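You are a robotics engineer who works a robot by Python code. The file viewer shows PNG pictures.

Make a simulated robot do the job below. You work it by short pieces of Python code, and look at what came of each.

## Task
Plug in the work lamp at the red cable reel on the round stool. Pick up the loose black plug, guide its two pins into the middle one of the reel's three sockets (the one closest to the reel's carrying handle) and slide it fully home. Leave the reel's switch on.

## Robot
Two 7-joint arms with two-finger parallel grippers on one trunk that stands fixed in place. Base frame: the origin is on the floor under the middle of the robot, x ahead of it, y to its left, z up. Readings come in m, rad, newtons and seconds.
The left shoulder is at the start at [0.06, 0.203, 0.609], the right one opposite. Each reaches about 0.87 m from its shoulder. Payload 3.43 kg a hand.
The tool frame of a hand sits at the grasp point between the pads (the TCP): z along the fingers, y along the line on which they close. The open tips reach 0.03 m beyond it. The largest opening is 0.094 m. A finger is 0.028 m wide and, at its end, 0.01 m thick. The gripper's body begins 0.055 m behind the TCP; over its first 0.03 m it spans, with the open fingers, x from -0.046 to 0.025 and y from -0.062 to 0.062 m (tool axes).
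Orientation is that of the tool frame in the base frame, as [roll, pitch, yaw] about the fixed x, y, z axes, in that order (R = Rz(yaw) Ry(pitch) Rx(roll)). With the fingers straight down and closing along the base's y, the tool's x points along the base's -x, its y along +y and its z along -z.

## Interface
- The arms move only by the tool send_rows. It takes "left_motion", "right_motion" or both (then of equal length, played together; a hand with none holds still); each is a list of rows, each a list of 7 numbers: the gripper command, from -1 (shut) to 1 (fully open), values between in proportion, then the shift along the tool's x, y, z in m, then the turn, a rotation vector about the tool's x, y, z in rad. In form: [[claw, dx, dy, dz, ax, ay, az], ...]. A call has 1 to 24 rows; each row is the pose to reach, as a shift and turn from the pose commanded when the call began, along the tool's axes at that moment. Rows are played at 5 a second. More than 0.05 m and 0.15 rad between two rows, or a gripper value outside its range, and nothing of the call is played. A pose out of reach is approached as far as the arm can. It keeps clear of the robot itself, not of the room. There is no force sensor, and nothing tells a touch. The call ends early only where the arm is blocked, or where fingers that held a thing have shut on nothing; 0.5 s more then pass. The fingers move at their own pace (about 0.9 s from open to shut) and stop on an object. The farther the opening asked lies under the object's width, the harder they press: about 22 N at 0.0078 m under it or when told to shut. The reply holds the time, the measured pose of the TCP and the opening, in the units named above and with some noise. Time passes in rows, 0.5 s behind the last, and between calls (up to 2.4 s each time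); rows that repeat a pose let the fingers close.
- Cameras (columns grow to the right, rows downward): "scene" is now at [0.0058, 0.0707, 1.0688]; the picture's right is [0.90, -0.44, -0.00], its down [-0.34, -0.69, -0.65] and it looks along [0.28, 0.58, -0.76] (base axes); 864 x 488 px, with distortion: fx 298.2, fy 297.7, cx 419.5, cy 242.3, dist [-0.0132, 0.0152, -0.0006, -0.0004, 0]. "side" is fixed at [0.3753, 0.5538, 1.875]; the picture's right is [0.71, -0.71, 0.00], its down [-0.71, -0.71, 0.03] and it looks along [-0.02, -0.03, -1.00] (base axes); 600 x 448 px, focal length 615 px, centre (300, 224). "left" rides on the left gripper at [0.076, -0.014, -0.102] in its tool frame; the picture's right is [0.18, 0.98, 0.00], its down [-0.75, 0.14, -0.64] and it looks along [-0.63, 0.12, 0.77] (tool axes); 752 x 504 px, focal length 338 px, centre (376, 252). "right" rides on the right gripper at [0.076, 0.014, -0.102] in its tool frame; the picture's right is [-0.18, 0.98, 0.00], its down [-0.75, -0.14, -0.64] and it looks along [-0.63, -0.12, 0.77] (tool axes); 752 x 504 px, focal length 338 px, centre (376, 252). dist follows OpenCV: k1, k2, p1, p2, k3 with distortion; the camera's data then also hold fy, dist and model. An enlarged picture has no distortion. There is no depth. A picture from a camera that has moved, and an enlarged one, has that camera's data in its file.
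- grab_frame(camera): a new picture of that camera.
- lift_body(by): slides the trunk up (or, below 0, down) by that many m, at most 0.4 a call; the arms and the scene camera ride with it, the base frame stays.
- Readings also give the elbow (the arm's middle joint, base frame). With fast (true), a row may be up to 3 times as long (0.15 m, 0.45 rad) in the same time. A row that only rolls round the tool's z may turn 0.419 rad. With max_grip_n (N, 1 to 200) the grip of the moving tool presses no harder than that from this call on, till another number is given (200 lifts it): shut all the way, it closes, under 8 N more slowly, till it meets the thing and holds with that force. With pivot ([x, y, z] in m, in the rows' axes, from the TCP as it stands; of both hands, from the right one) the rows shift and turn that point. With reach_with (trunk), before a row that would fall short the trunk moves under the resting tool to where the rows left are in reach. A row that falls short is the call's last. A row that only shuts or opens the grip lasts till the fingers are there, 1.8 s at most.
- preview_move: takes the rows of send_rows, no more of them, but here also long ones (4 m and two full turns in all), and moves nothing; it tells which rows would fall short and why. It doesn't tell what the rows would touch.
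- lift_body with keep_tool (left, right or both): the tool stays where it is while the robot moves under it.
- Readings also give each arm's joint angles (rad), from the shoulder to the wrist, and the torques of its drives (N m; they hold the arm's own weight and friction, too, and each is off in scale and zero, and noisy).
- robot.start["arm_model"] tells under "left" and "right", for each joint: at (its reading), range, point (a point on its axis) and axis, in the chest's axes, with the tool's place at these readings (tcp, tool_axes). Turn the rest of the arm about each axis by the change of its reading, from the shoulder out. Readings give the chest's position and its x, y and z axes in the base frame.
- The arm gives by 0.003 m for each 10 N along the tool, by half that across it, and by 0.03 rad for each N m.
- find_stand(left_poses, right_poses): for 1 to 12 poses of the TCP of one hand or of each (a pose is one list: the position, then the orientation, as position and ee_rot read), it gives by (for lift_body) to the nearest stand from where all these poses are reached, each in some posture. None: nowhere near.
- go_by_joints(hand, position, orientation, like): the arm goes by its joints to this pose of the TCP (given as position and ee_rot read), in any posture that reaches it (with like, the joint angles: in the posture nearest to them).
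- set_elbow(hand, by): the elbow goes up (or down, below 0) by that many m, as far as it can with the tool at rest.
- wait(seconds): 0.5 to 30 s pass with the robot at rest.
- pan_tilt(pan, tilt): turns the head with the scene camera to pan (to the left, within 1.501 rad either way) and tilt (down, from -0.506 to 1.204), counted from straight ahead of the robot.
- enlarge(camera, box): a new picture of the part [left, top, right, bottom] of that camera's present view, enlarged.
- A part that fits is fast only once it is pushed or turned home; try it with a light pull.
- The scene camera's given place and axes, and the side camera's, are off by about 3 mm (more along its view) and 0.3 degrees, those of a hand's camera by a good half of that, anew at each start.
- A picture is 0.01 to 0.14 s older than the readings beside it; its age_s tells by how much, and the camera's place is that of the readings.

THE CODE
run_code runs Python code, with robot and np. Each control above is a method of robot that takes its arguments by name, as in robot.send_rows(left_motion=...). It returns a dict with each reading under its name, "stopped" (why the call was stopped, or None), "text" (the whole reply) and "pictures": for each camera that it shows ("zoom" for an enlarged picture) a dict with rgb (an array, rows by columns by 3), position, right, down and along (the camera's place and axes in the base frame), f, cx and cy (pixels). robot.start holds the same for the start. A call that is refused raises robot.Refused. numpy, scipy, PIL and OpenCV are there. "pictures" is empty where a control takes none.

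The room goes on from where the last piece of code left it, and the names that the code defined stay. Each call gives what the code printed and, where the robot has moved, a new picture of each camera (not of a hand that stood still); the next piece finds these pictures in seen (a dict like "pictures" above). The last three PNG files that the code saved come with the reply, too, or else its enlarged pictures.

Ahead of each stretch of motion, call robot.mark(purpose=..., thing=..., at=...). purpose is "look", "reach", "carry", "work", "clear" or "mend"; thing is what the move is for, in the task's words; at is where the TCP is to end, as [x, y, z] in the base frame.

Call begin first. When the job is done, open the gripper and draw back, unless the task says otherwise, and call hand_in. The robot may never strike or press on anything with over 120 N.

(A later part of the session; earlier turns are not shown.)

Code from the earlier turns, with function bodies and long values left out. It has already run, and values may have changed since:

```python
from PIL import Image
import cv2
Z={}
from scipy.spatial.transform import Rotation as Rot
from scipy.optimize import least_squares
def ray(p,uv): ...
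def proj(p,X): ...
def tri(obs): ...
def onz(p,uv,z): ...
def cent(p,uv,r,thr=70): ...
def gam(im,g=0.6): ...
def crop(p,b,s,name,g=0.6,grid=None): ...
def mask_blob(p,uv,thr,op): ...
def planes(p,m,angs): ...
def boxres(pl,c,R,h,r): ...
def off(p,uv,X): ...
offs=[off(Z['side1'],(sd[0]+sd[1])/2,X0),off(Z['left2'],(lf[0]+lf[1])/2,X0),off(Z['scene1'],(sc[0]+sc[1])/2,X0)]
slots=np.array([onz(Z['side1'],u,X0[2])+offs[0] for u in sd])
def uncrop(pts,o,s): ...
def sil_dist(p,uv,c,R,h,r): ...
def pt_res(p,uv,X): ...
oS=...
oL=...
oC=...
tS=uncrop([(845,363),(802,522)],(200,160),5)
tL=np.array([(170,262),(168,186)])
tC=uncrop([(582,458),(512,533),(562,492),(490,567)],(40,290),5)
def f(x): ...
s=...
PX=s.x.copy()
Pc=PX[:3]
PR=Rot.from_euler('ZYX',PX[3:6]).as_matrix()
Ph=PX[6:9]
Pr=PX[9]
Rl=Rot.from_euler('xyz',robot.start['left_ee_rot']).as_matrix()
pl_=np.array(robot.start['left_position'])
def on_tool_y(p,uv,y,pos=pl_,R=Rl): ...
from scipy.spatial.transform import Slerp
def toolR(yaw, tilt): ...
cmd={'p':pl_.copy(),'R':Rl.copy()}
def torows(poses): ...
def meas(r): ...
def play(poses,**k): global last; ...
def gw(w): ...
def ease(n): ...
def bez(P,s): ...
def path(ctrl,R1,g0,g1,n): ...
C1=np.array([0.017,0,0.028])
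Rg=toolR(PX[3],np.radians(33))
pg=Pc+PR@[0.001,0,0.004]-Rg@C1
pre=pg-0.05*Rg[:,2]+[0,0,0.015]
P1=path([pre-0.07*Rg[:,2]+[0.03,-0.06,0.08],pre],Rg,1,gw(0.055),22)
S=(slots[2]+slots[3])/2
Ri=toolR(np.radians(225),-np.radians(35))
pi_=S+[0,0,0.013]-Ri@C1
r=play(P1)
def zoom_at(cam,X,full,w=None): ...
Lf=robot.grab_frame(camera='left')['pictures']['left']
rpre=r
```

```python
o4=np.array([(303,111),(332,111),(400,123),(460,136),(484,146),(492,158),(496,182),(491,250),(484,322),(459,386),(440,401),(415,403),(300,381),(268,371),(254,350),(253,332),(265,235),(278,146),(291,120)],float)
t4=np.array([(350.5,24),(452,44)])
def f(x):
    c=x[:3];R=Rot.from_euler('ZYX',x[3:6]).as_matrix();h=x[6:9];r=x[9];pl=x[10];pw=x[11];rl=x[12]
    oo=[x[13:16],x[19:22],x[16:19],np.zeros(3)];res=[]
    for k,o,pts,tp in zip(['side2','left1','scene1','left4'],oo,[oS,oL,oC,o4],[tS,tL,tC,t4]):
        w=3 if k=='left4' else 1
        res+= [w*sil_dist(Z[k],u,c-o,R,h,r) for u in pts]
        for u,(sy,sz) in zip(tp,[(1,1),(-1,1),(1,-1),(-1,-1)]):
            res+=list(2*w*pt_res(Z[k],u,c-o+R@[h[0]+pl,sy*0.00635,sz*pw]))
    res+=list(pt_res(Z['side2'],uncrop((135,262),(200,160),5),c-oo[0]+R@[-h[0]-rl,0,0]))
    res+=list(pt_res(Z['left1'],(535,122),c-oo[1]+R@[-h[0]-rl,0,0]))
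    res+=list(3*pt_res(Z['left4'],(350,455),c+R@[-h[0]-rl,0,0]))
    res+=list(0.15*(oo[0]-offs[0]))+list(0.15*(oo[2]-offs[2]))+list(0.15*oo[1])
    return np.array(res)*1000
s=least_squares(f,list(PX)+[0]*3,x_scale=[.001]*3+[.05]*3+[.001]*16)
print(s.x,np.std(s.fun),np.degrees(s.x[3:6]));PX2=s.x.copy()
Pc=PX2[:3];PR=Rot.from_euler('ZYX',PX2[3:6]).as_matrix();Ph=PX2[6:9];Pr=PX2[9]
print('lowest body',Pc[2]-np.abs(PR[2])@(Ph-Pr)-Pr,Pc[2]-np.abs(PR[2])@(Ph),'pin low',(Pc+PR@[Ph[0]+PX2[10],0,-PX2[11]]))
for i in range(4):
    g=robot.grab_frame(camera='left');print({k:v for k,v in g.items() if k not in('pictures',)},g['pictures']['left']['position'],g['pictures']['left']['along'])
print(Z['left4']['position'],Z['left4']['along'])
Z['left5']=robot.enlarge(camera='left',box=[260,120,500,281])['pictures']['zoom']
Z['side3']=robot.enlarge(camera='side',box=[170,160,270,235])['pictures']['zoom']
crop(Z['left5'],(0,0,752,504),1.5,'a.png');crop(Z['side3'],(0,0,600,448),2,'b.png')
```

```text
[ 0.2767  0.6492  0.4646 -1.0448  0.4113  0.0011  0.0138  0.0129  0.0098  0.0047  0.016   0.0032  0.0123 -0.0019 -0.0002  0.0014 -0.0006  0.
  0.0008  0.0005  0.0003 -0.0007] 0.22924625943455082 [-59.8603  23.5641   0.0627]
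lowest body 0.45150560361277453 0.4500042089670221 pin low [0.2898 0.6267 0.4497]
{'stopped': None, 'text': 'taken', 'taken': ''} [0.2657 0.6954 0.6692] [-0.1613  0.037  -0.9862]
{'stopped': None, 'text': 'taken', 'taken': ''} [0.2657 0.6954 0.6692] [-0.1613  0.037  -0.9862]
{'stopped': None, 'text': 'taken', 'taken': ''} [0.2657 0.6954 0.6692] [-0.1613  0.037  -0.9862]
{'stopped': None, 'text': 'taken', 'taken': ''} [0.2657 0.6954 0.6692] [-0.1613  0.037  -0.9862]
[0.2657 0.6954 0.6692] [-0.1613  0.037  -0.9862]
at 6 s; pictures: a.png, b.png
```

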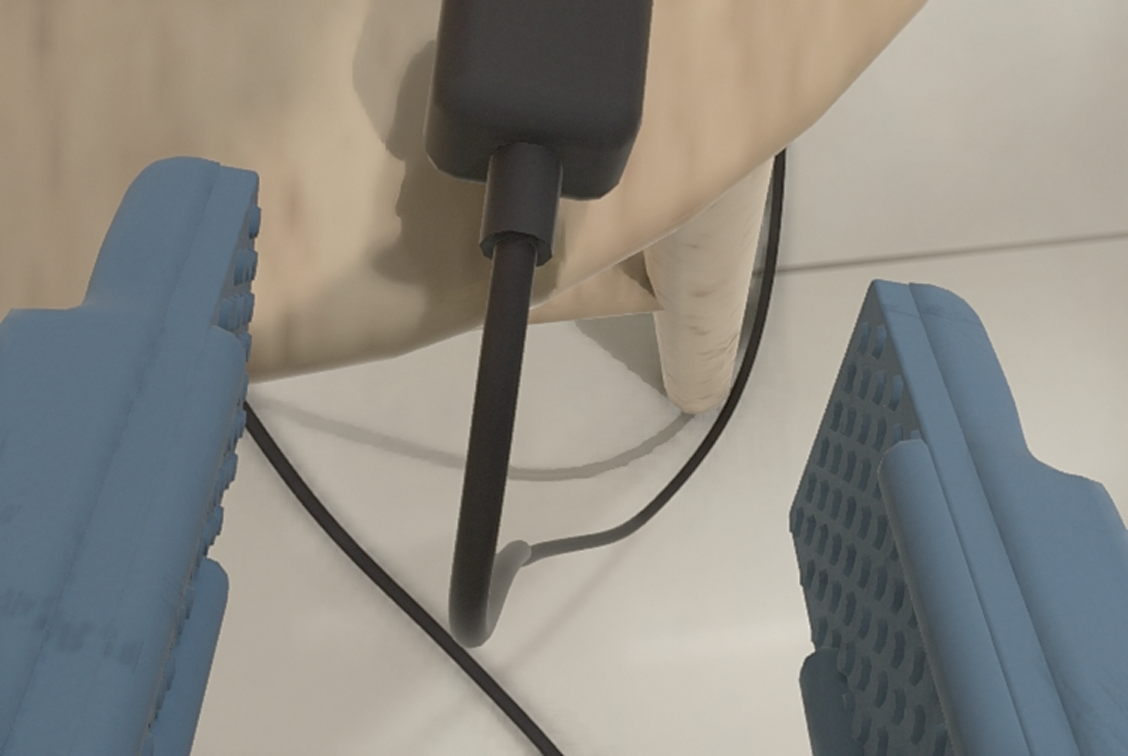

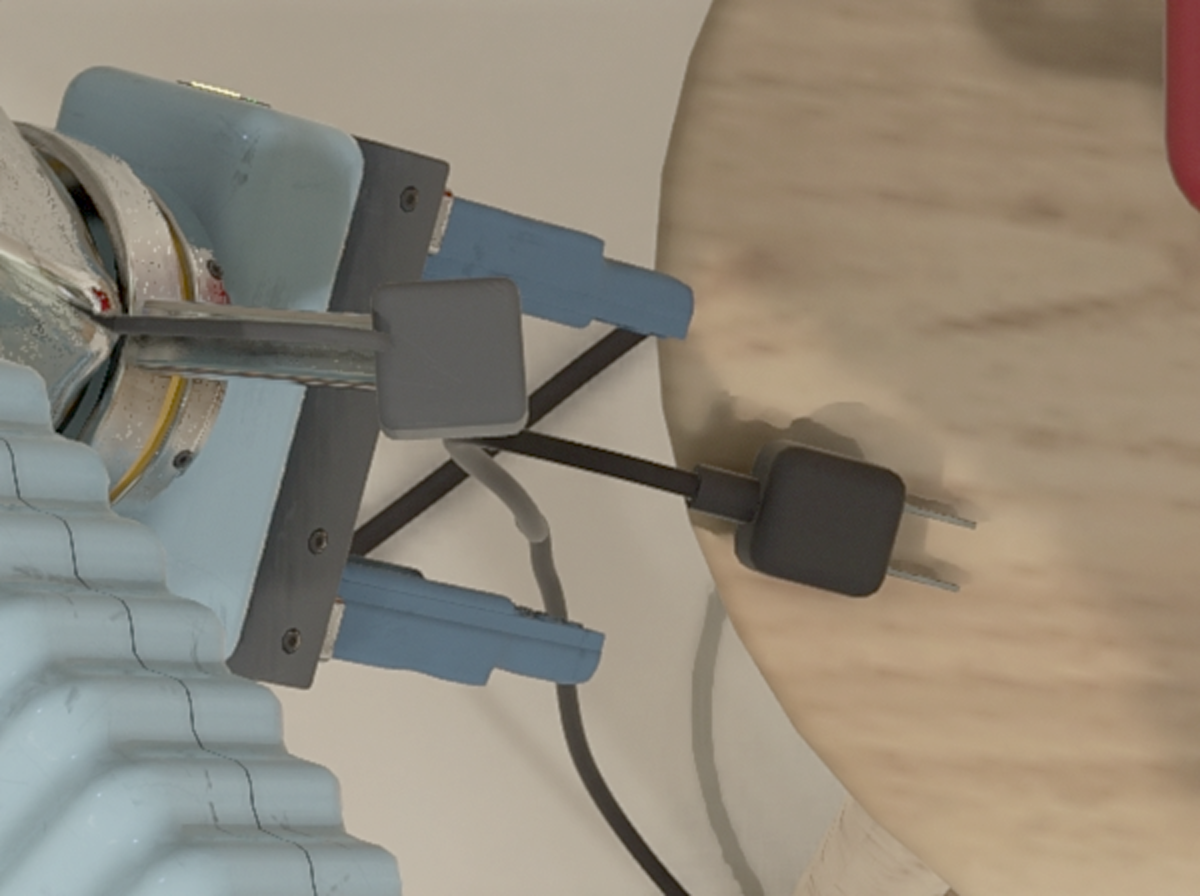

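```python
pm,Rm=meas(rpre)
print('cam in tool',Rm.T@(Lf['position']-pm),Rm.T@Lf['right'],Rm.T@Lf['along'])
print('cam in tool0',Rl.T@(Z['left0']['position']-pl_),Rl.T@Z['left0']['right'],Rl.T@Z['left0']['along'])
for dy in [-0.001,-0.0005,0,0.0005,0.001]:
    print(dy,[on_tool_y(Z['left5'],uncrop(u,(0,0),1.5),y+dy,pm,Rm) for u,y in [((875,279),0.0272),((788,520),0.0272),((260,170),-0.0272)]])
```

```text
cam in tool [ 0.0749 -0.014  -0.1029] [ 0.1842  0.983  -0.0018] [-0.6286  0.1192  0.7685]
cam in tool0 [ 0.077  -0.0132 -0.1028] [ 0.1863  0.9825 -0.0001] [-0.6309  0.1196  0.7666]
-0.001 [array([0.0162, 0.0262, 0.0213]), array([-0.0104,  0.0262,  0.0219]), array([ 0.0097, -0.0282,  0.0357])]
-0.0005 [array([0.0155, 0.0267, 0.0229]), array([-0.0114,  0.0267,  0.0234]), array([ 0.012 , -0.0277,  0.0308])]
0 [array([0.0148, 0.0272, 0.0244]), array([-0.0125,  0.0272,  0.025 ]), array([ 0.0143, -0.0272,  0.0259])]
0.0005 [array([0.014 , 0.0277, 0.0259]), array([-0.0136,  0.0277,  0.0265]), array([ 0.0165, -0.0267,  0.021 ])]
0.001 [array([0.0133, 0.0282, 0.0275]), array([-0.0146,  0.0282,  0.0281]), array([ 0.0188, -0.0262,  0.0162])]
at 6 s; pictures: none, as the robot has not moved
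```

```python
cr=np.array([0.185,0.9827,0]);ca=np.array([-0.630,0.1186,0.7675]);cr/=np.linalg.norm(cr);ca-=cr*(ca@cr);ca/=np.linalg.norm(ca)
Rtc=np.stack([cr,np.cross(ca,cr),ca],1);ptc=np.array([0.076,-0.014,-0.102])
def campose(p):
    Rc=Rot.from_matrix(np.stack([p['right'],p['down'],p['along']],1)).as_matrix()
    R=Rc@Rtc.T;return p['position']-R@ptc,R
pc_,Rc_=campose(Lf);print(pc_-cmd['p'],Rot.from_matrix(Rc_@cmd['R'].T).as_rotvec())
p0_,R0_=campose(Z['left0']);print(p0_-pl_,Rot.from_matrix(R0_@Rl.T).as_rotvec())
cmd['p'],cmd['R']=pc_,Rc_
C1=np.array([0.016,0,0.028])
Rg=toolR(PX2[3],np.radians(31))
pg=Pc+PR@[0.0018,0,0.004]-Rg@C1
print('grasp',pg,'low corner',pg+Rg@[-0.012,0,0.028])
robot.mark(purpose='reach',thing='loose black plug',at=list(map(float,pg)))
P2=path([pg-0.015*Rg[:,2]+[0,0,0.008],pg],Rg,gw(0.055),gw(0.042),7)
r=play(P2+[(-1,pg,Rg)])
Lf=robot.grab_frame(camera='left')['pictures']['left'];print(campose(Lf)[0]-pg)
Z['left6']=zoom_at('left',Pc+PR[:,0]*0.007,Lf,210)
crop(Z['left6'],(0,0,752,504),1.5,'a.png')
```

```text
[-0.0003 -0.0002  0.0022] [ 0.0003  0.0036 -0.0007]
[-0.0009  0.0009  0.0009] [ 0.0003 -0.0014  0.0013]
grasp [0.2642 0.6707 0.4833] low corner [0.2663 0.6672 0.4531]
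stopped None t 8.0 pos [0.2649 0.6713 0.4829] err [ 0.0007  0.0006 -0.0004] rot err [-0.0037  0.0004  0.0054] w 0.0251
 q [0.983, 0.593, -0.501, 1.236, 0.555, 1.48, 0.552] tau [-3.39, -15.14, -1.21, -6.25, 0.21, 0.68, 0.02] elbow [0.1656, 0.4739, 0.7934] chest [0.0013, 0.0008, 0.6085]
[ 0.0003  0.0008 -0.0012]
at 8 s; pictures: scene, left, side, a.png
```

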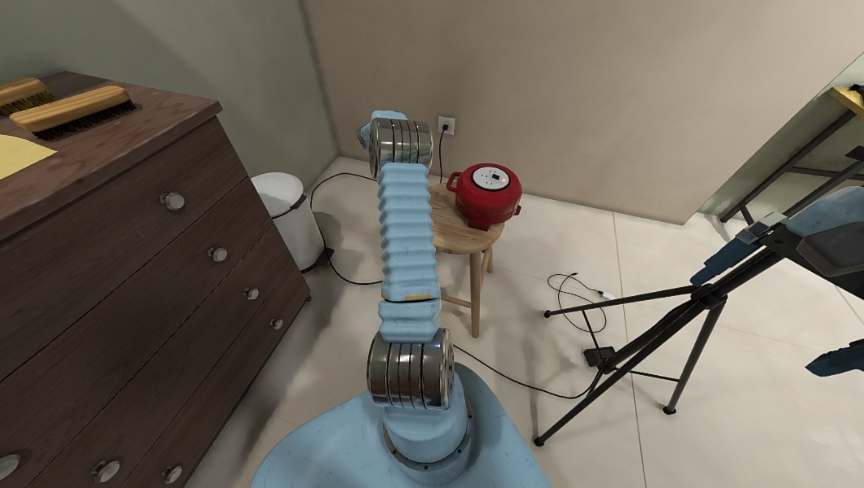

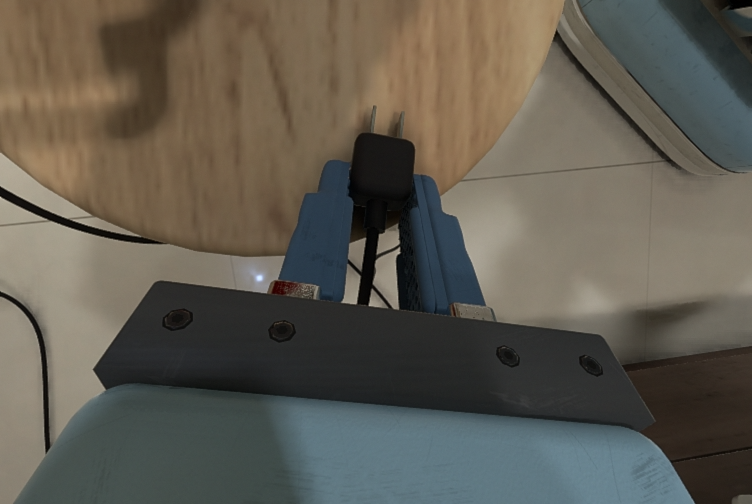

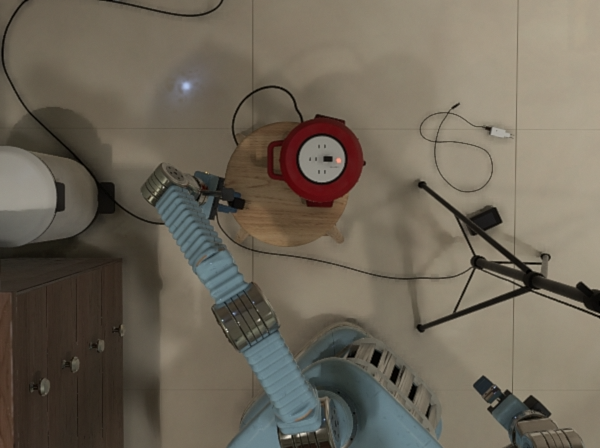

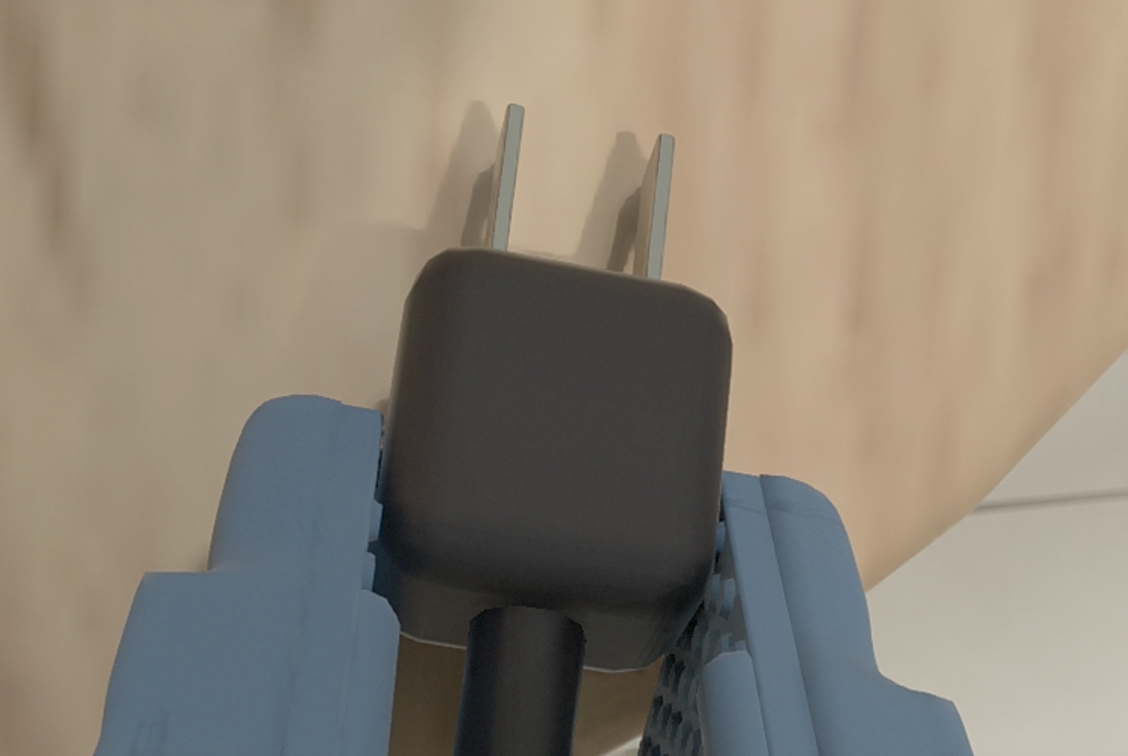

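```python
def fitplug(p,pts,tips,c0,R0,extra=None):
    def f(x):
        c=x[:3];R=R0@Rot.from_rotvec(x[3:6]).as_matrix()
        res=[sil_dist(p,u,c,R,Ph,Pr) for u in pts]
        for u,(sy,sz) in zip(tips,[(1,1),(-1,1)]):
            res+=list(3*pt_res(p,u,c+R@[Ph[0]+0.016,sy*0.00635,sz*0.0032]))
        if extra: res+=list(extra(c,R))
        return np.array(res)*1000
    s=least_squares(f,list(c0)+[0,0,0],x_scale=[.001]*3+[.05]*3)
    print('rms',np.std(s.fun))
    return s.x[:3],R0@Rot.from_rotvec(s.x[3:6]).as_matrix()
o6=uncrop([(445,250),(482,247),(580,265),(680,284),(714,299),(727,318),(733,347),(723,470),(712,572),(665,657),(640,670),(600,669),(440,644),(402,633),(386,420),(406,298),(427,262)],(0,0),1.5)
t6=uncrop([(516.5,104),(667.5,134)],(0,0),1.5)
c6,R6=fitplug(Z['left6'],o6,t6,Pc,PR)
print(c6-Pc,Rot.from_matrix(R6).as_euler('ZYX',degrees=True))
pt,Rt=campose(Z['left6'])
ct=Rt.T@(c6-pt);Rpt=Rt.T@R6;print(ct,Rpt)
print('C1 in plug',Rpt.T@(C1-ct))
phi=np.arctan2(Rpt[0,0],Rpt[2,0]);print(np.degrees(phi))
d=slots[4]+slots[5]-slots[0]-slots[1];yawS=np.arctan2(-d[1],-d[0]);print(np.degrees(yawS))
Ri=toolR(yawS,-phi)
tip_t=ct+Rpt@[Ph[0]+0.016,0,0]
ph=S+[0,0,0.016]-Ri@tip_t;print(ph)
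sl=Slerp([0,1],Rot.from_matrix([Rg,Ri]))
P3=[]
for s_ in ease(24):
    u=np.clip((s_-0.04)/0.92,0,1)
    P3.append((-1,bez([pg,pg+[0,-0.005,0.16],ph+[-0.06,0,0.08],ph],s_),sl(u).as_matrix()))
for g,p,R in P3: print(p,p+R@tip_t,p+R@ptc)
print(robot.preview_move(left_motion=torows(P3))['text'])
```

```text
rms 0.08415174994324813
[ 0.0002  0.0006 -0.0016] [-59.7825  23.665   -0.0942]
[0.0116 0.0002 0.0293] [[ 0.578   0.0014  0.816 ]
 [ 0.0021 -1.      0.0002]
 [ 0.816   0.0016 -0.578 ]]
C1 in plug [0.0015 0.0002 0.0043]
35.30898140097499
-135.0212312524341
[0.4588 0.5925 0.6339]
[0.2642 0.6707 0.4855] [0.2902 0.6253 0.4544] [0.2827 0.6668 0.6121]
[0.2644 0.6704 0.4921] [0.2904 0.625  0.461 ] [0.2828 0.6665 0.6186]
[0.2649 0.6698 0.5028] [0.2908 0.6244 0.4716] [0.2833 0.6656 0.6294]
[0.2664 0.6686 0.5173] [0.2906 0.6236 0.4843] [0.2837 0.6582 0.6437]
[0.2693 0.6665 0.5351] [0.2915 0.6222 0.4998] [0.285  0.6482 0.6608]
[0.2745 0.6632 0.5555] [0.2942 0.6201 0.5174] [0.2876 0.6356 0.6798]
[0.2819 0.6588 0.576 ] [0.299  0.6173 0.535 ] [0.2915 0.6213 0.698 ]
[0.2909 0.6538 0.5946] [0.3056 0.6143 0.5507] [0.2965 0.6068 0.7135]
[0.3013 0.6482 0.6112] [0.3138 0.6112 0.5646] [0.3022 0.5923 0.7263]
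[0.313  0.6423 0.6258] [0.3234 0.6079 0.5767] [0.3085 0.5781 0.7364]
[0.3256 0.6361 0.6382] [0.3343 0.6048 0.5868] [0.3154 0.5644 0.7438]
[0.339  0.6297 0.6486] [0.3461 0.6018 0.595 ] [0.3226 0.5514 0.7484]
[0.3529 0.6235 0.6567] [0.3588 0.5991 0.6012] [0.3299 0.5394 0.7503]
[0.3672 0.6174 0.6625] [0.372  0.5969 0.6054] [0.3373 0.5285 0.7495]
[0.3817 0.6117 0.6659] [0.3857 0.5951 0.6075] [0.3446 0.5189 0.7459]
[0.396  0.6064 0.667 ] [0.3996 0.5939 0.6076] [0.3516 0.5108 0.7396]
[0.41   0.6018 0.6656] [0.4135 0.5935 0.6054] [0.3582 0.5045 0.7305]
[0.4235 0.598  0.6616] [0.4271 0.5939 0.601 ] [0.3643 0.5    0.7188]
[0.4353 0.5952 0.6557] [0.4393 0.595  0.595 ] [0.3693 0.4976 0.7057]
[0.4443 0.5937 0.6492] [0.4488 0.5966 0.5886] [0.373  0.497  0.6933]
[0.4509 0.5929 0.6431] [0.4559 0.5982 0.5827] [0.3754 0.4974 0.6826]
[0.4553 0.5926 0.6382] [0.4604 0.5981 0.5778] [0.3797 0.4972 0.6775]
[0.4579 0.5925 0.635 ] [0.463  0.598  0.5746] [0.3822 0.4971 0.6743]
[0.4588 0.5925 0.6339] [0.4638 0.598  0.5735] [0.3831 0.4971 0.6732]
every row is in reach
at 8 s; pictures: scene, side
```

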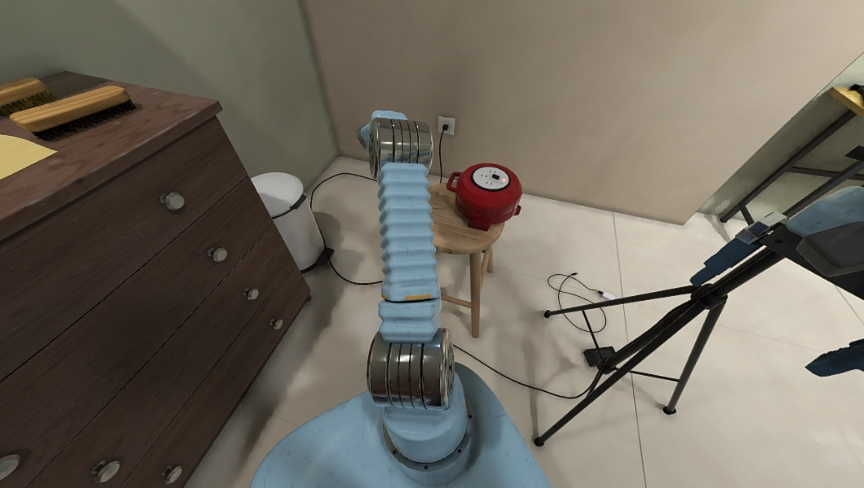

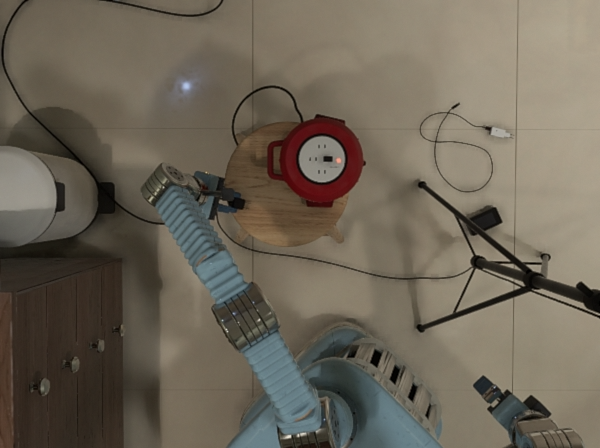

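```python
robot.mark(purpose='carry',thing='black plug to the middle socket',at=list(map(float,ph)))
r=play(P3)
Lf=robot.grab_frame(camera='left')['pictures']['left'];pt,Rt=campose(Lf);print(pt-ph,Rot.from_matrix(Rt@Ri.T).as_rotvec())
Z['left7']=zoom_at('left',S+[0,0,0.03],Lf,260)
Z['left8']=zoom_at('left',S+[0,0,0.012],Lf)
crop(Z['left7'],(0,0,752,504),1.5,'a.png');crop(Z['left8'],(0,0,752,504),1.5,'b.png',1)
```

```text
stopped stopped in row 8 (left hand): the held thing left the tool; the commanded pose is now the measured one t 10.0 pos [0.2899 0.6535 0.5935] err [-0.1689  0.061  -0.0404] rot err [-0.9206  0.1167  0.8623] w 0.0001
 q [0.763, 0.302, -0.501, 1.346, 0.302, 1.36, 0.456] tau [-2.57, -11.99, -0.07, -7.18, 0.15, 0.4, -0.08] elbow [0.1429, 0.4095, 0.872] chest [0.0013, 0.0006, 0.6085]
[-0.1681  0.0613 -0.0408] [-0.9176  0.1202  0.862 ]
at 10 s; pictures: scene, left, side, a.png, b.png
```

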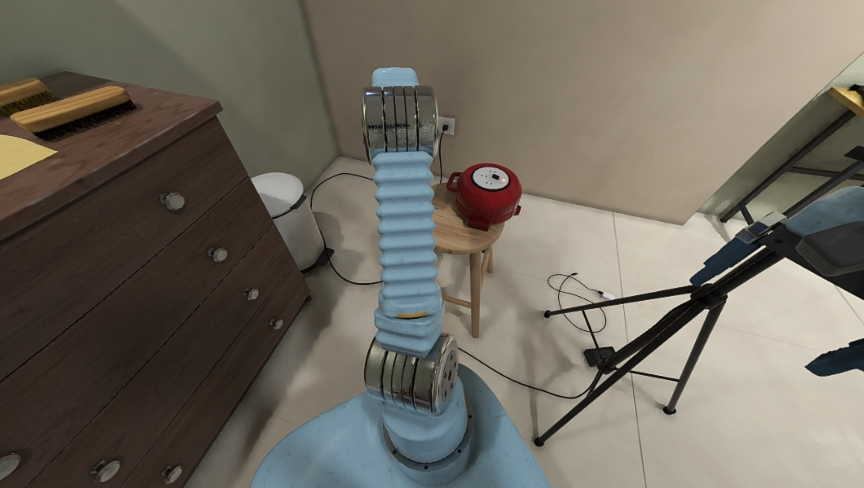

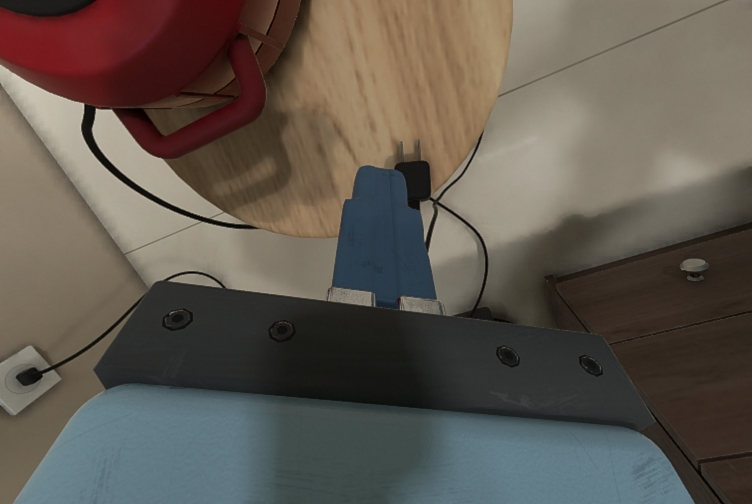

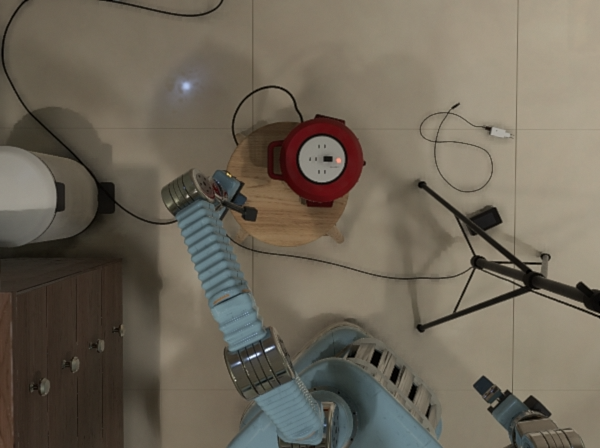

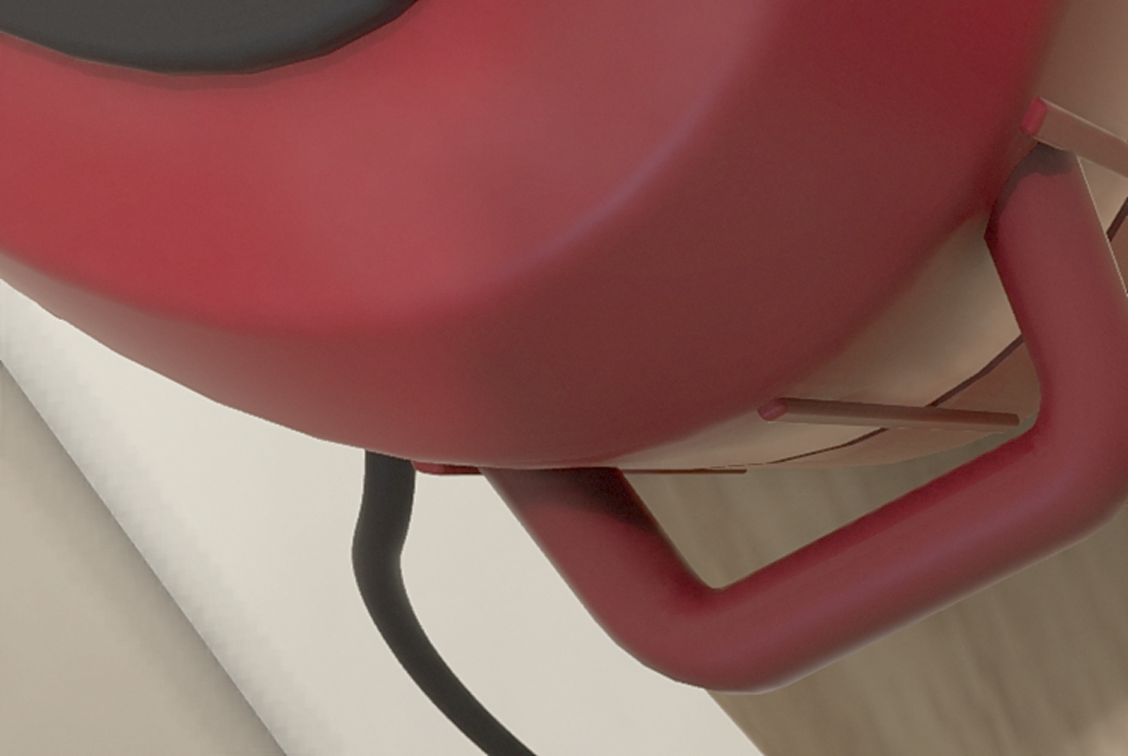

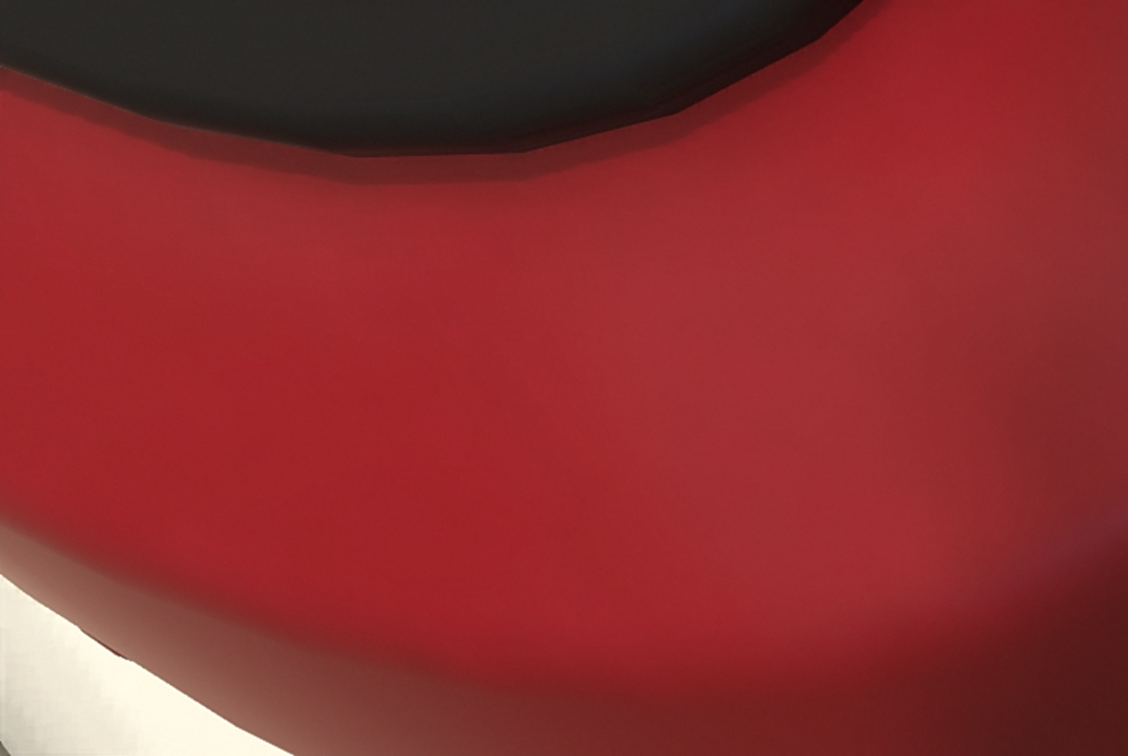

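```python
print(r['text'])
cmd['p'],cmd['R']=pt,Rt
Z['left9']=zoom_at('left',Pc,Lf)
im=gam(Z['left9']['rgb']).copy()
def drawplug(im,p,c,R,col=(0,255,0)):
    for sy in(1,-1):
        q=[c+R@[Ph[0]+a,sy*0.00635,z] for a,z in[(0,.0032),(.016,.0032),(.016,-.0032),(0,-.0032)]]
        cv2.polylines(im,[np.round(proj(p,np.array(q))*16).astype(np.int32)],False,col,1,cv2.LINE_AA,4)
    rng=np.random.default_rng(0);n=rng.normal(size=(4000,3));n/=np.linalg.norm(n,axis=1)[:,None]
    q=c+(np.sign(n)*(Ph-Pr)+Pr*n)@R.T
    cv2.polylines(im,[cv2.convexHull(np.round(proj(p,q)*16).astype(np.int32))],True,col,1,cv2.LINE_AA,4)
drawplug(im,Z['left9'],Pc,PR);Image.fromarray(cv2.resize(im,None,fx=1.5,fy=1.5,interpolation=cv2.INTER_CUBIC)).save('a.png')
Z['side4']=robot.enlarge(camera='side',box=[180,150,320,255])['pictures']['zoom'];crop(Z['side4'],(0,0,600,448),2,'b.png')
Z['side5']=robot.grab_frame(camera='side')['pictures']['side']
a=Z['side0']['rgb'].mean(2);b=Z['side5']['rgb'].mean(2)
Image.fromarray(cv2.resize(gam(np.stack([a,b,b],2)[130:360,150:560]),None,fx=3,fy=3,interpolation=cv2.INTER_CUBIC)).save('c.png')
```

```text
time: 10.0
left_position: [0.2899, 0.6535, 0.5935]
left_ee_rot: [-2.983, -0.268, -1.399]
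left_grip_width: 0.0001
left_joint angles: [0.763, 0.302, -0.501, 1.346, 0.302, 1.36, 0.456]
left_joint torques: [-2.57, -11.99, -0.07, -7.18, 0.15, 0.4, -0.08]
left_elbow: [0.1429, 0.4095, 0.872]
right_position: [0.379, 0.0407, 0.8085]
right_ee_rot: [-3.142, 0.0, -3.142]
right_grip_width: 0.094
right_joint angles: [-0.726, 0.407, 0.192, 1.295, -0.29, 1.724, 0.909]
right_joint torques: [-3.36, -9.83, 2.03, -6.5, 0.04, -0.06, 0.03]
right_elbow: [0.1805, -0.1981, 0.9305]
left joints allow a turn about the tool's z of: [3.665, -2.967]
trunk travel left (down, up): [-0.164, 0.086]
chest position: [0.0013, 0.0006, 0.6085]
chest axes: [[1.0, 0.0001, -0.0017], [-0.0001, 1.0, -0.0018], [0.0017, 0.0018, 1.0]]
head pan, tilt: [1.115, 0.866]
stopped in row 8 (left hand): the held thing left the tool; the commanded pose is now the measured one
at 10 s; pictures: a.png, b.png, c.png
```

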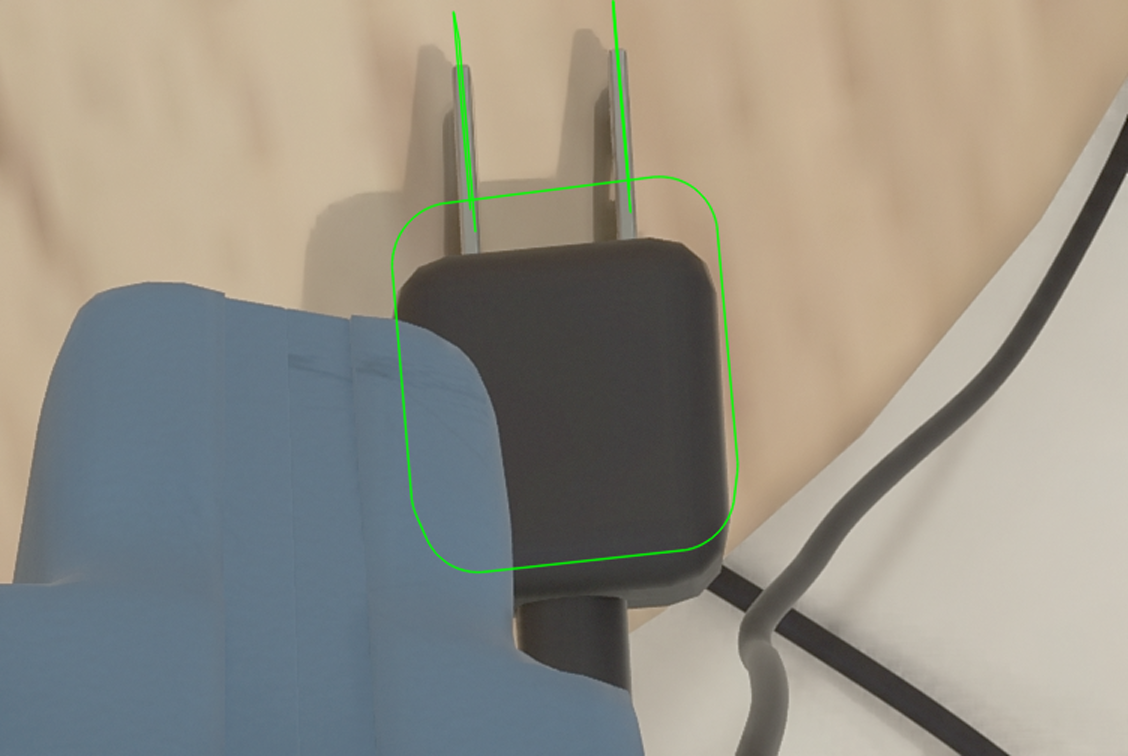

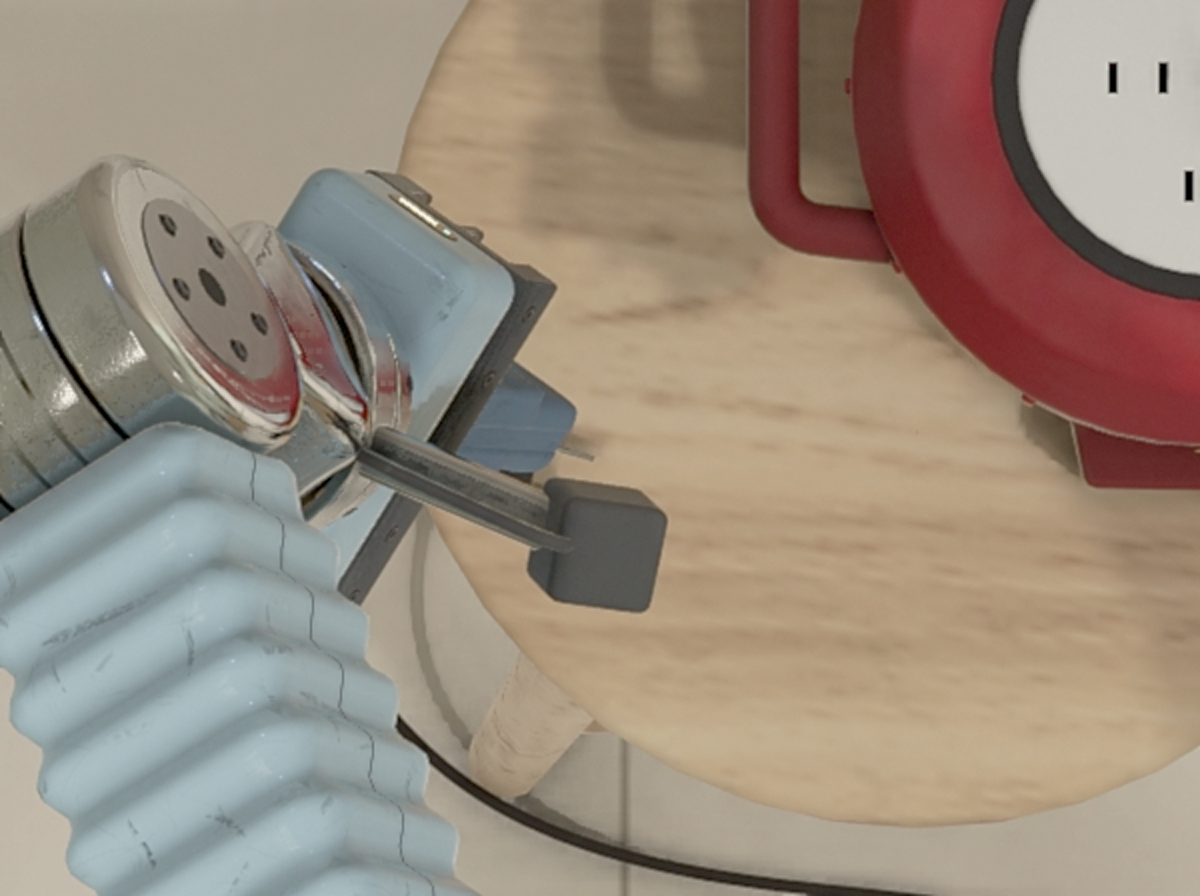

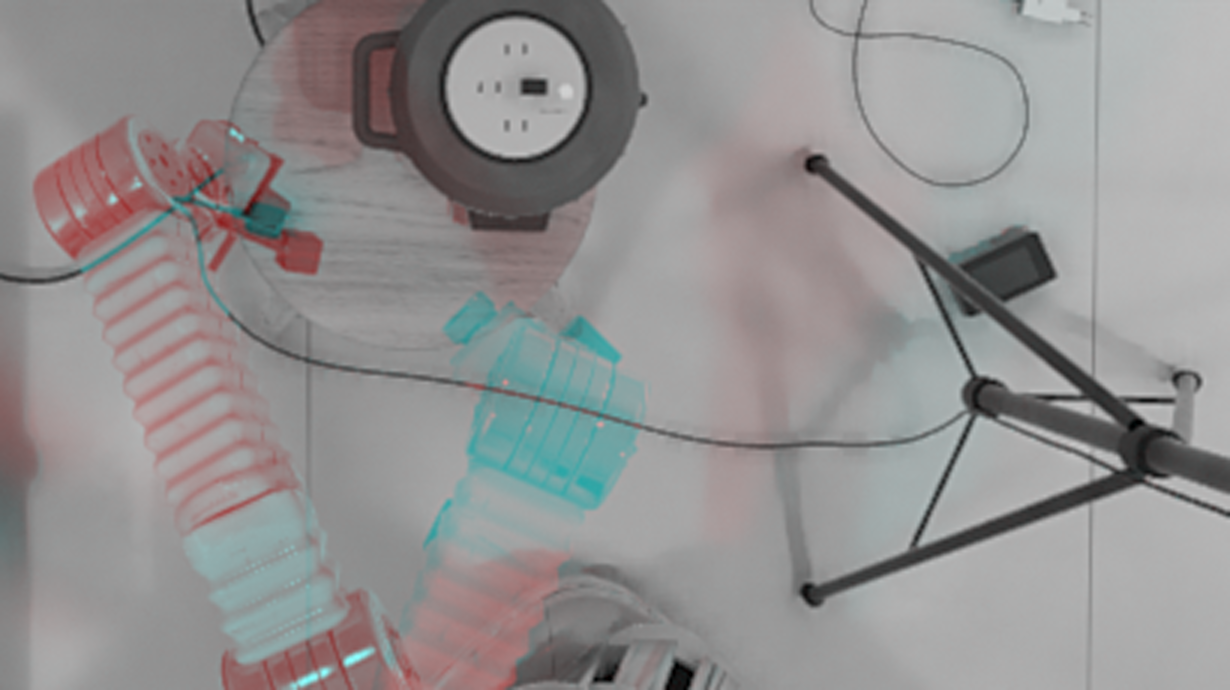

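```python
o9=uncrop([(400,288),(415,268),(447,256),(550,246),(650,237),(683,242),(706,264),(715,288),(723,420),(729,520),(724,560),(704,589),(686,600),(640,607)],(0,0),1.5)
t9=uncrop([(461,65),(618,50)],(0,0),1.5)
c9,R9=fitplug(Z['left9'],o9,t9,Pc,PR);print(c9,Rot.from_matrix(R9).as_euler('ZYX',degrees=True),c9+R9@[Ph[0]+.016,0,-.0032])
c9,R9=fitplug(Z['left9'],o9,t9,Pc,PR,lambda c,R:[c[2]-np.abs(R[2])@Ph-0.450,0.02*R[2,1]]);print(c9,Rot.from_matrix(R9).as_euler('ZYX',degrees=True),c9+R9@[Ph[0]+.016,0,-.0032])
sp=dict(Z['side4']);sp['position']=sp['position']+PX2[13:16]
print(tri([(sp,uncrop((595,458),(0,0),2)),(Z['left9'],t9[0])]),c9+R9@[Ph[0]+.016,0.00635,.0032])
# finger geometry, from the three openings
def toolcam(p):
    q=dict(p);q['position']=ptc;q['right'],q['down'],q['along']=Rtc.T;return q
def sh(p,dy):
    q=toolcam(p);q['position']=ptc-[0,dy,0];return q
U=lambda u:uncrop(u,(0,0),1.5)
print('L seam',tri([(sh(Z['left5'],-.0272),U((221,163))),(sh(Z['left9'],0),U((224,293))),(sh(Z['left6'],-.01255),U((342,401)))]))
print('R seam',tri([(sh(Z['left5'],.0272),U((909,283))),(sh(Z['left9'],0),U((351,316))),(sh(Z['left6'],.01255),U((761,475)))]))
print('R corner',tri([(sh(Z['left5'],.0272),U((875,279))),(sh(Z['left9'],0),U((287,308))),(sh(Z['left2'],.047),(537,102))]))
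print('R corner2',tri([(sh(Z['left5'],.0272),U((788,520))),(sh(Z['left2'],.047),(405,398))]))
```

```text
rms 0.05247670007200606
[0.2751 0.6534 0.4635] [-61.6201  23.4006   0.0999] [0.2875 0.6305 0.4487]
rms 0.0748878291691385
[0.2752 0.6533 0.4645] [-61.7081  23.6011   0.    ] [0.2875 0.6304 0.4496]
(array([0.2941, 0.6309, 0.4613]), array([0.0004, 0.0004])) [0.2943 0.6312 0.4555]
L seam (array([ 0.0162, -0.0034,  0.0245]), array([0.0002, 0.0002, 0.0004]))
R seam (array([0.0162, 0.0029, 0.0245]), array([0.0002, 0.0002, 0.0004]))
R corner (array([0.0147, 0.0002, 0.0271]), array([0.0003, 0.0001, 0.0002]))
R corner2 (array([-0.0129,  0.0005,  0.0278]), array([0.0001, 0.0001]))
at 10 s; pictures: none, as the robot has not moved
```

```python
C1=np.array([0.016,0,0.026])
yaw9=Rot.from_matrix(R9).as_euler('ZYX')[0]
Rg=toolR(yaw9,np.radians(31))
pg=c9+R9@[0.004+0.0095*0.71,0,0.0095]-Rg@C1
print('grasp',pg,'low corner',pg+Rg@[-0.012,0,0.028])
sl=Slerp([0,1],Rot.from_matrix([cmd['R'],Rg]))
P4=[]
for i,s_ in enumerate(ease(12)):
    P4.append((gw(0.046),bez([cmd['p'],pg-0.04*Rg[:,2]+[0,0,0.035],pg-0.02*Rg[:,2]+[0,0,0.012],pg],s_),sl(min(1,s_/0.75)).as_matrix()))
robot.mark(purpose='mend',thing='black plug that slipped, grip it again',at=list(map(float,pg)))
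r=play(P4)
Lf=robot.grab_frame(camera='left')['pictures']['left'];pt,Rt=campose(Lf);print(pt-pg,Rot.from_matrix(Rt@Rg.T).as_rotvec())
Z['left10']=zoom_at('left',c9+R9[:,0]*0.005,Lf,230)
im=gam(Z['left10']['rgb']).copy();drawplug(im,Z['left10'],c9,R9);Image.fromarray(cv2.resize(im,None,fx=1.5,fy=1.5,interpolation=cv2.INTER_CUBIC)).save('a.png')
```

```text
grasp [0.2688 0.6652 0.4829] low corner [0.2708 0.6615 0.4527]
stopped None t 12.9 pos [0.2684 0.6662 0.483 ] err [-0.0004  0.001   0.0001] rot err [-0.0027  0.003  -0.0054] w 0.0457
 q [0.969, 0.592, -0.496, 1.241, 0.534, 1.482, 0.534] tau [-2.62, -14.88, -0.88, -6.22, 0.26, 0.9, 0.01] elbow [0.1673, 0.4726, 0.7929] chest [0.0013, 0.0008, 0.6085]
[0.0007 0.0011 0.0007] [ 0.0007  0.0034 -0.006 ]
at 13 s; pictures: scene, left, side, a.png
```

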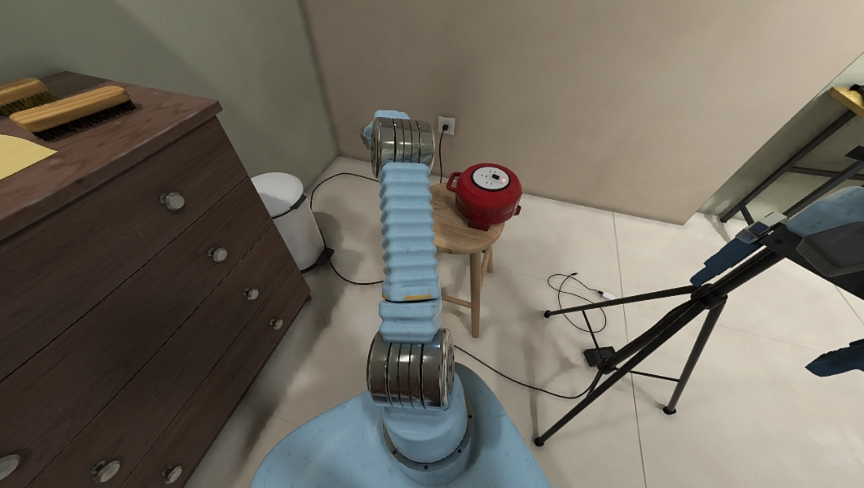

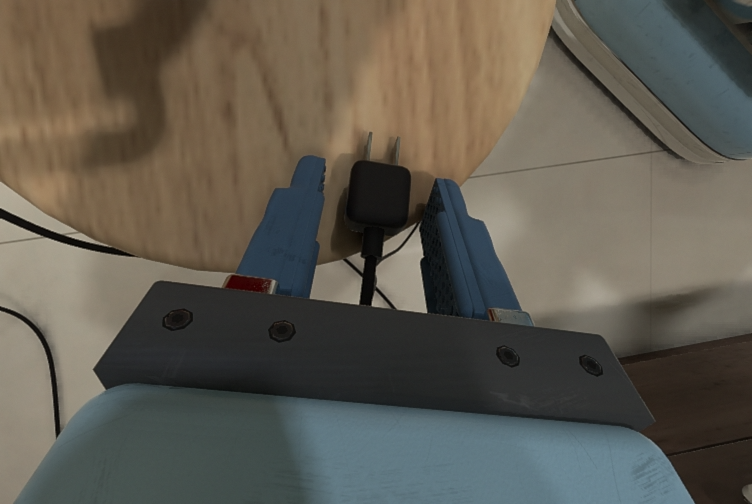

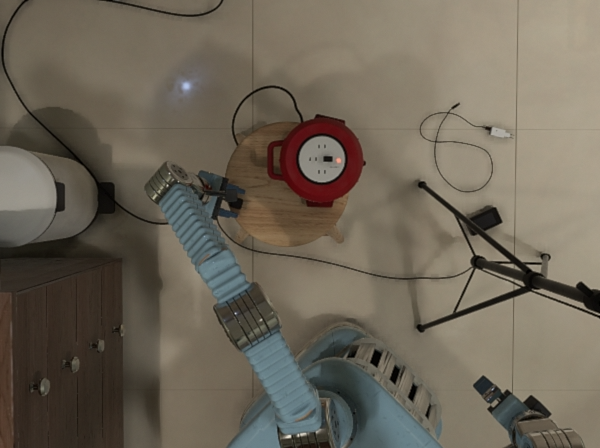

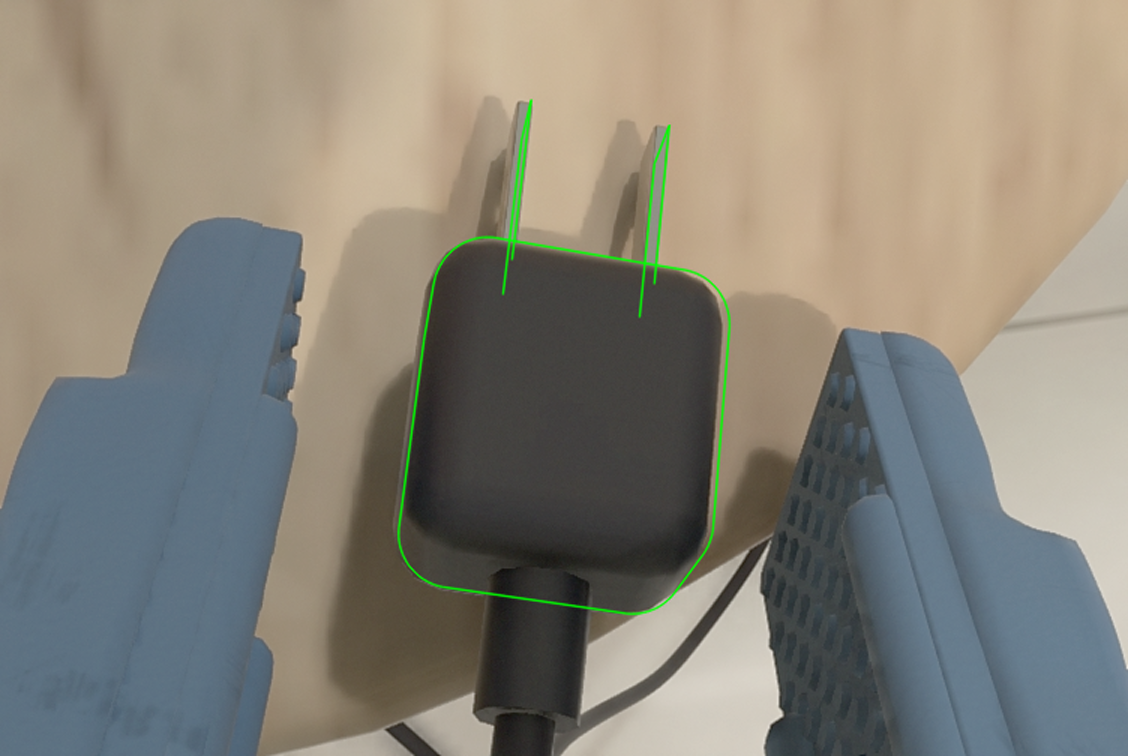

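```python
r=play([(-1,pg,Rg)])
Z['left11']=robot.enlarge(camera='left',box=[280,115,490,256])['pictures']['zoom']
robot.mark(purpose='carry',thing='black plug to the middle socket',at=list(map(float,ph)))
r=play(path([pg+[0.001,-0.002,0.025]],Rg,-1,-1,5))
Lf=robot.grab_frame(camera='left')['pictures']['left'];pt,Rt=campose(Lf);print(pt-cmd['p'],Rot.from_matrix(Rt@Rg.T).as_rotvec())
Z['left12']=robot.enlarge(camera='left',box=[280,115,490,256])['pictures']['zoom']
Image.fromarray(gam(np.hstack([Z['left11']['rgb'],Z['left12']['rgb']]))).save('a.png')
```

```text
stopped None t 13.7 pos [0.2687 0.6649 0.4827] err [-0.0001 -0.0003 -0.0002] rot err [ 0.0033  0.0002 -0.0022] w 0.0249
 q [0.965, 0.585, -0.496, 1.251, 0.532, 1.471, 0.531] tau [-2.76, -14.7, -0.99, -6.21, 0.23, 0.89, 0.02] elbow [0.171, 0.4708, 0.8003] chest [0.0013, 0.0008, 0.6085]
stopped None t 15.0 pos [0.2699 0.6629 0.5086] err [ 0.0001 -0.0003  0.0007] rot err [ 0.0056  0.0024 -0.0057] w 0.0249
 q [0.949, 0.546, -0.501, 1.241, 0.517, 1.511, 0.559] tau [-3.1, -14.98, -0.89, -6.85, 0.24, 0.92, 0.01] elbow [0.1627, 0.4651, 0.8088] chest [0.0013, 0.0008, 0.6085]
[0.0006 0.0004 0.0006] [ 0.0072  0.0006 -0.0046]
at 15 s; pictures: scene, left, side, a.png
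```

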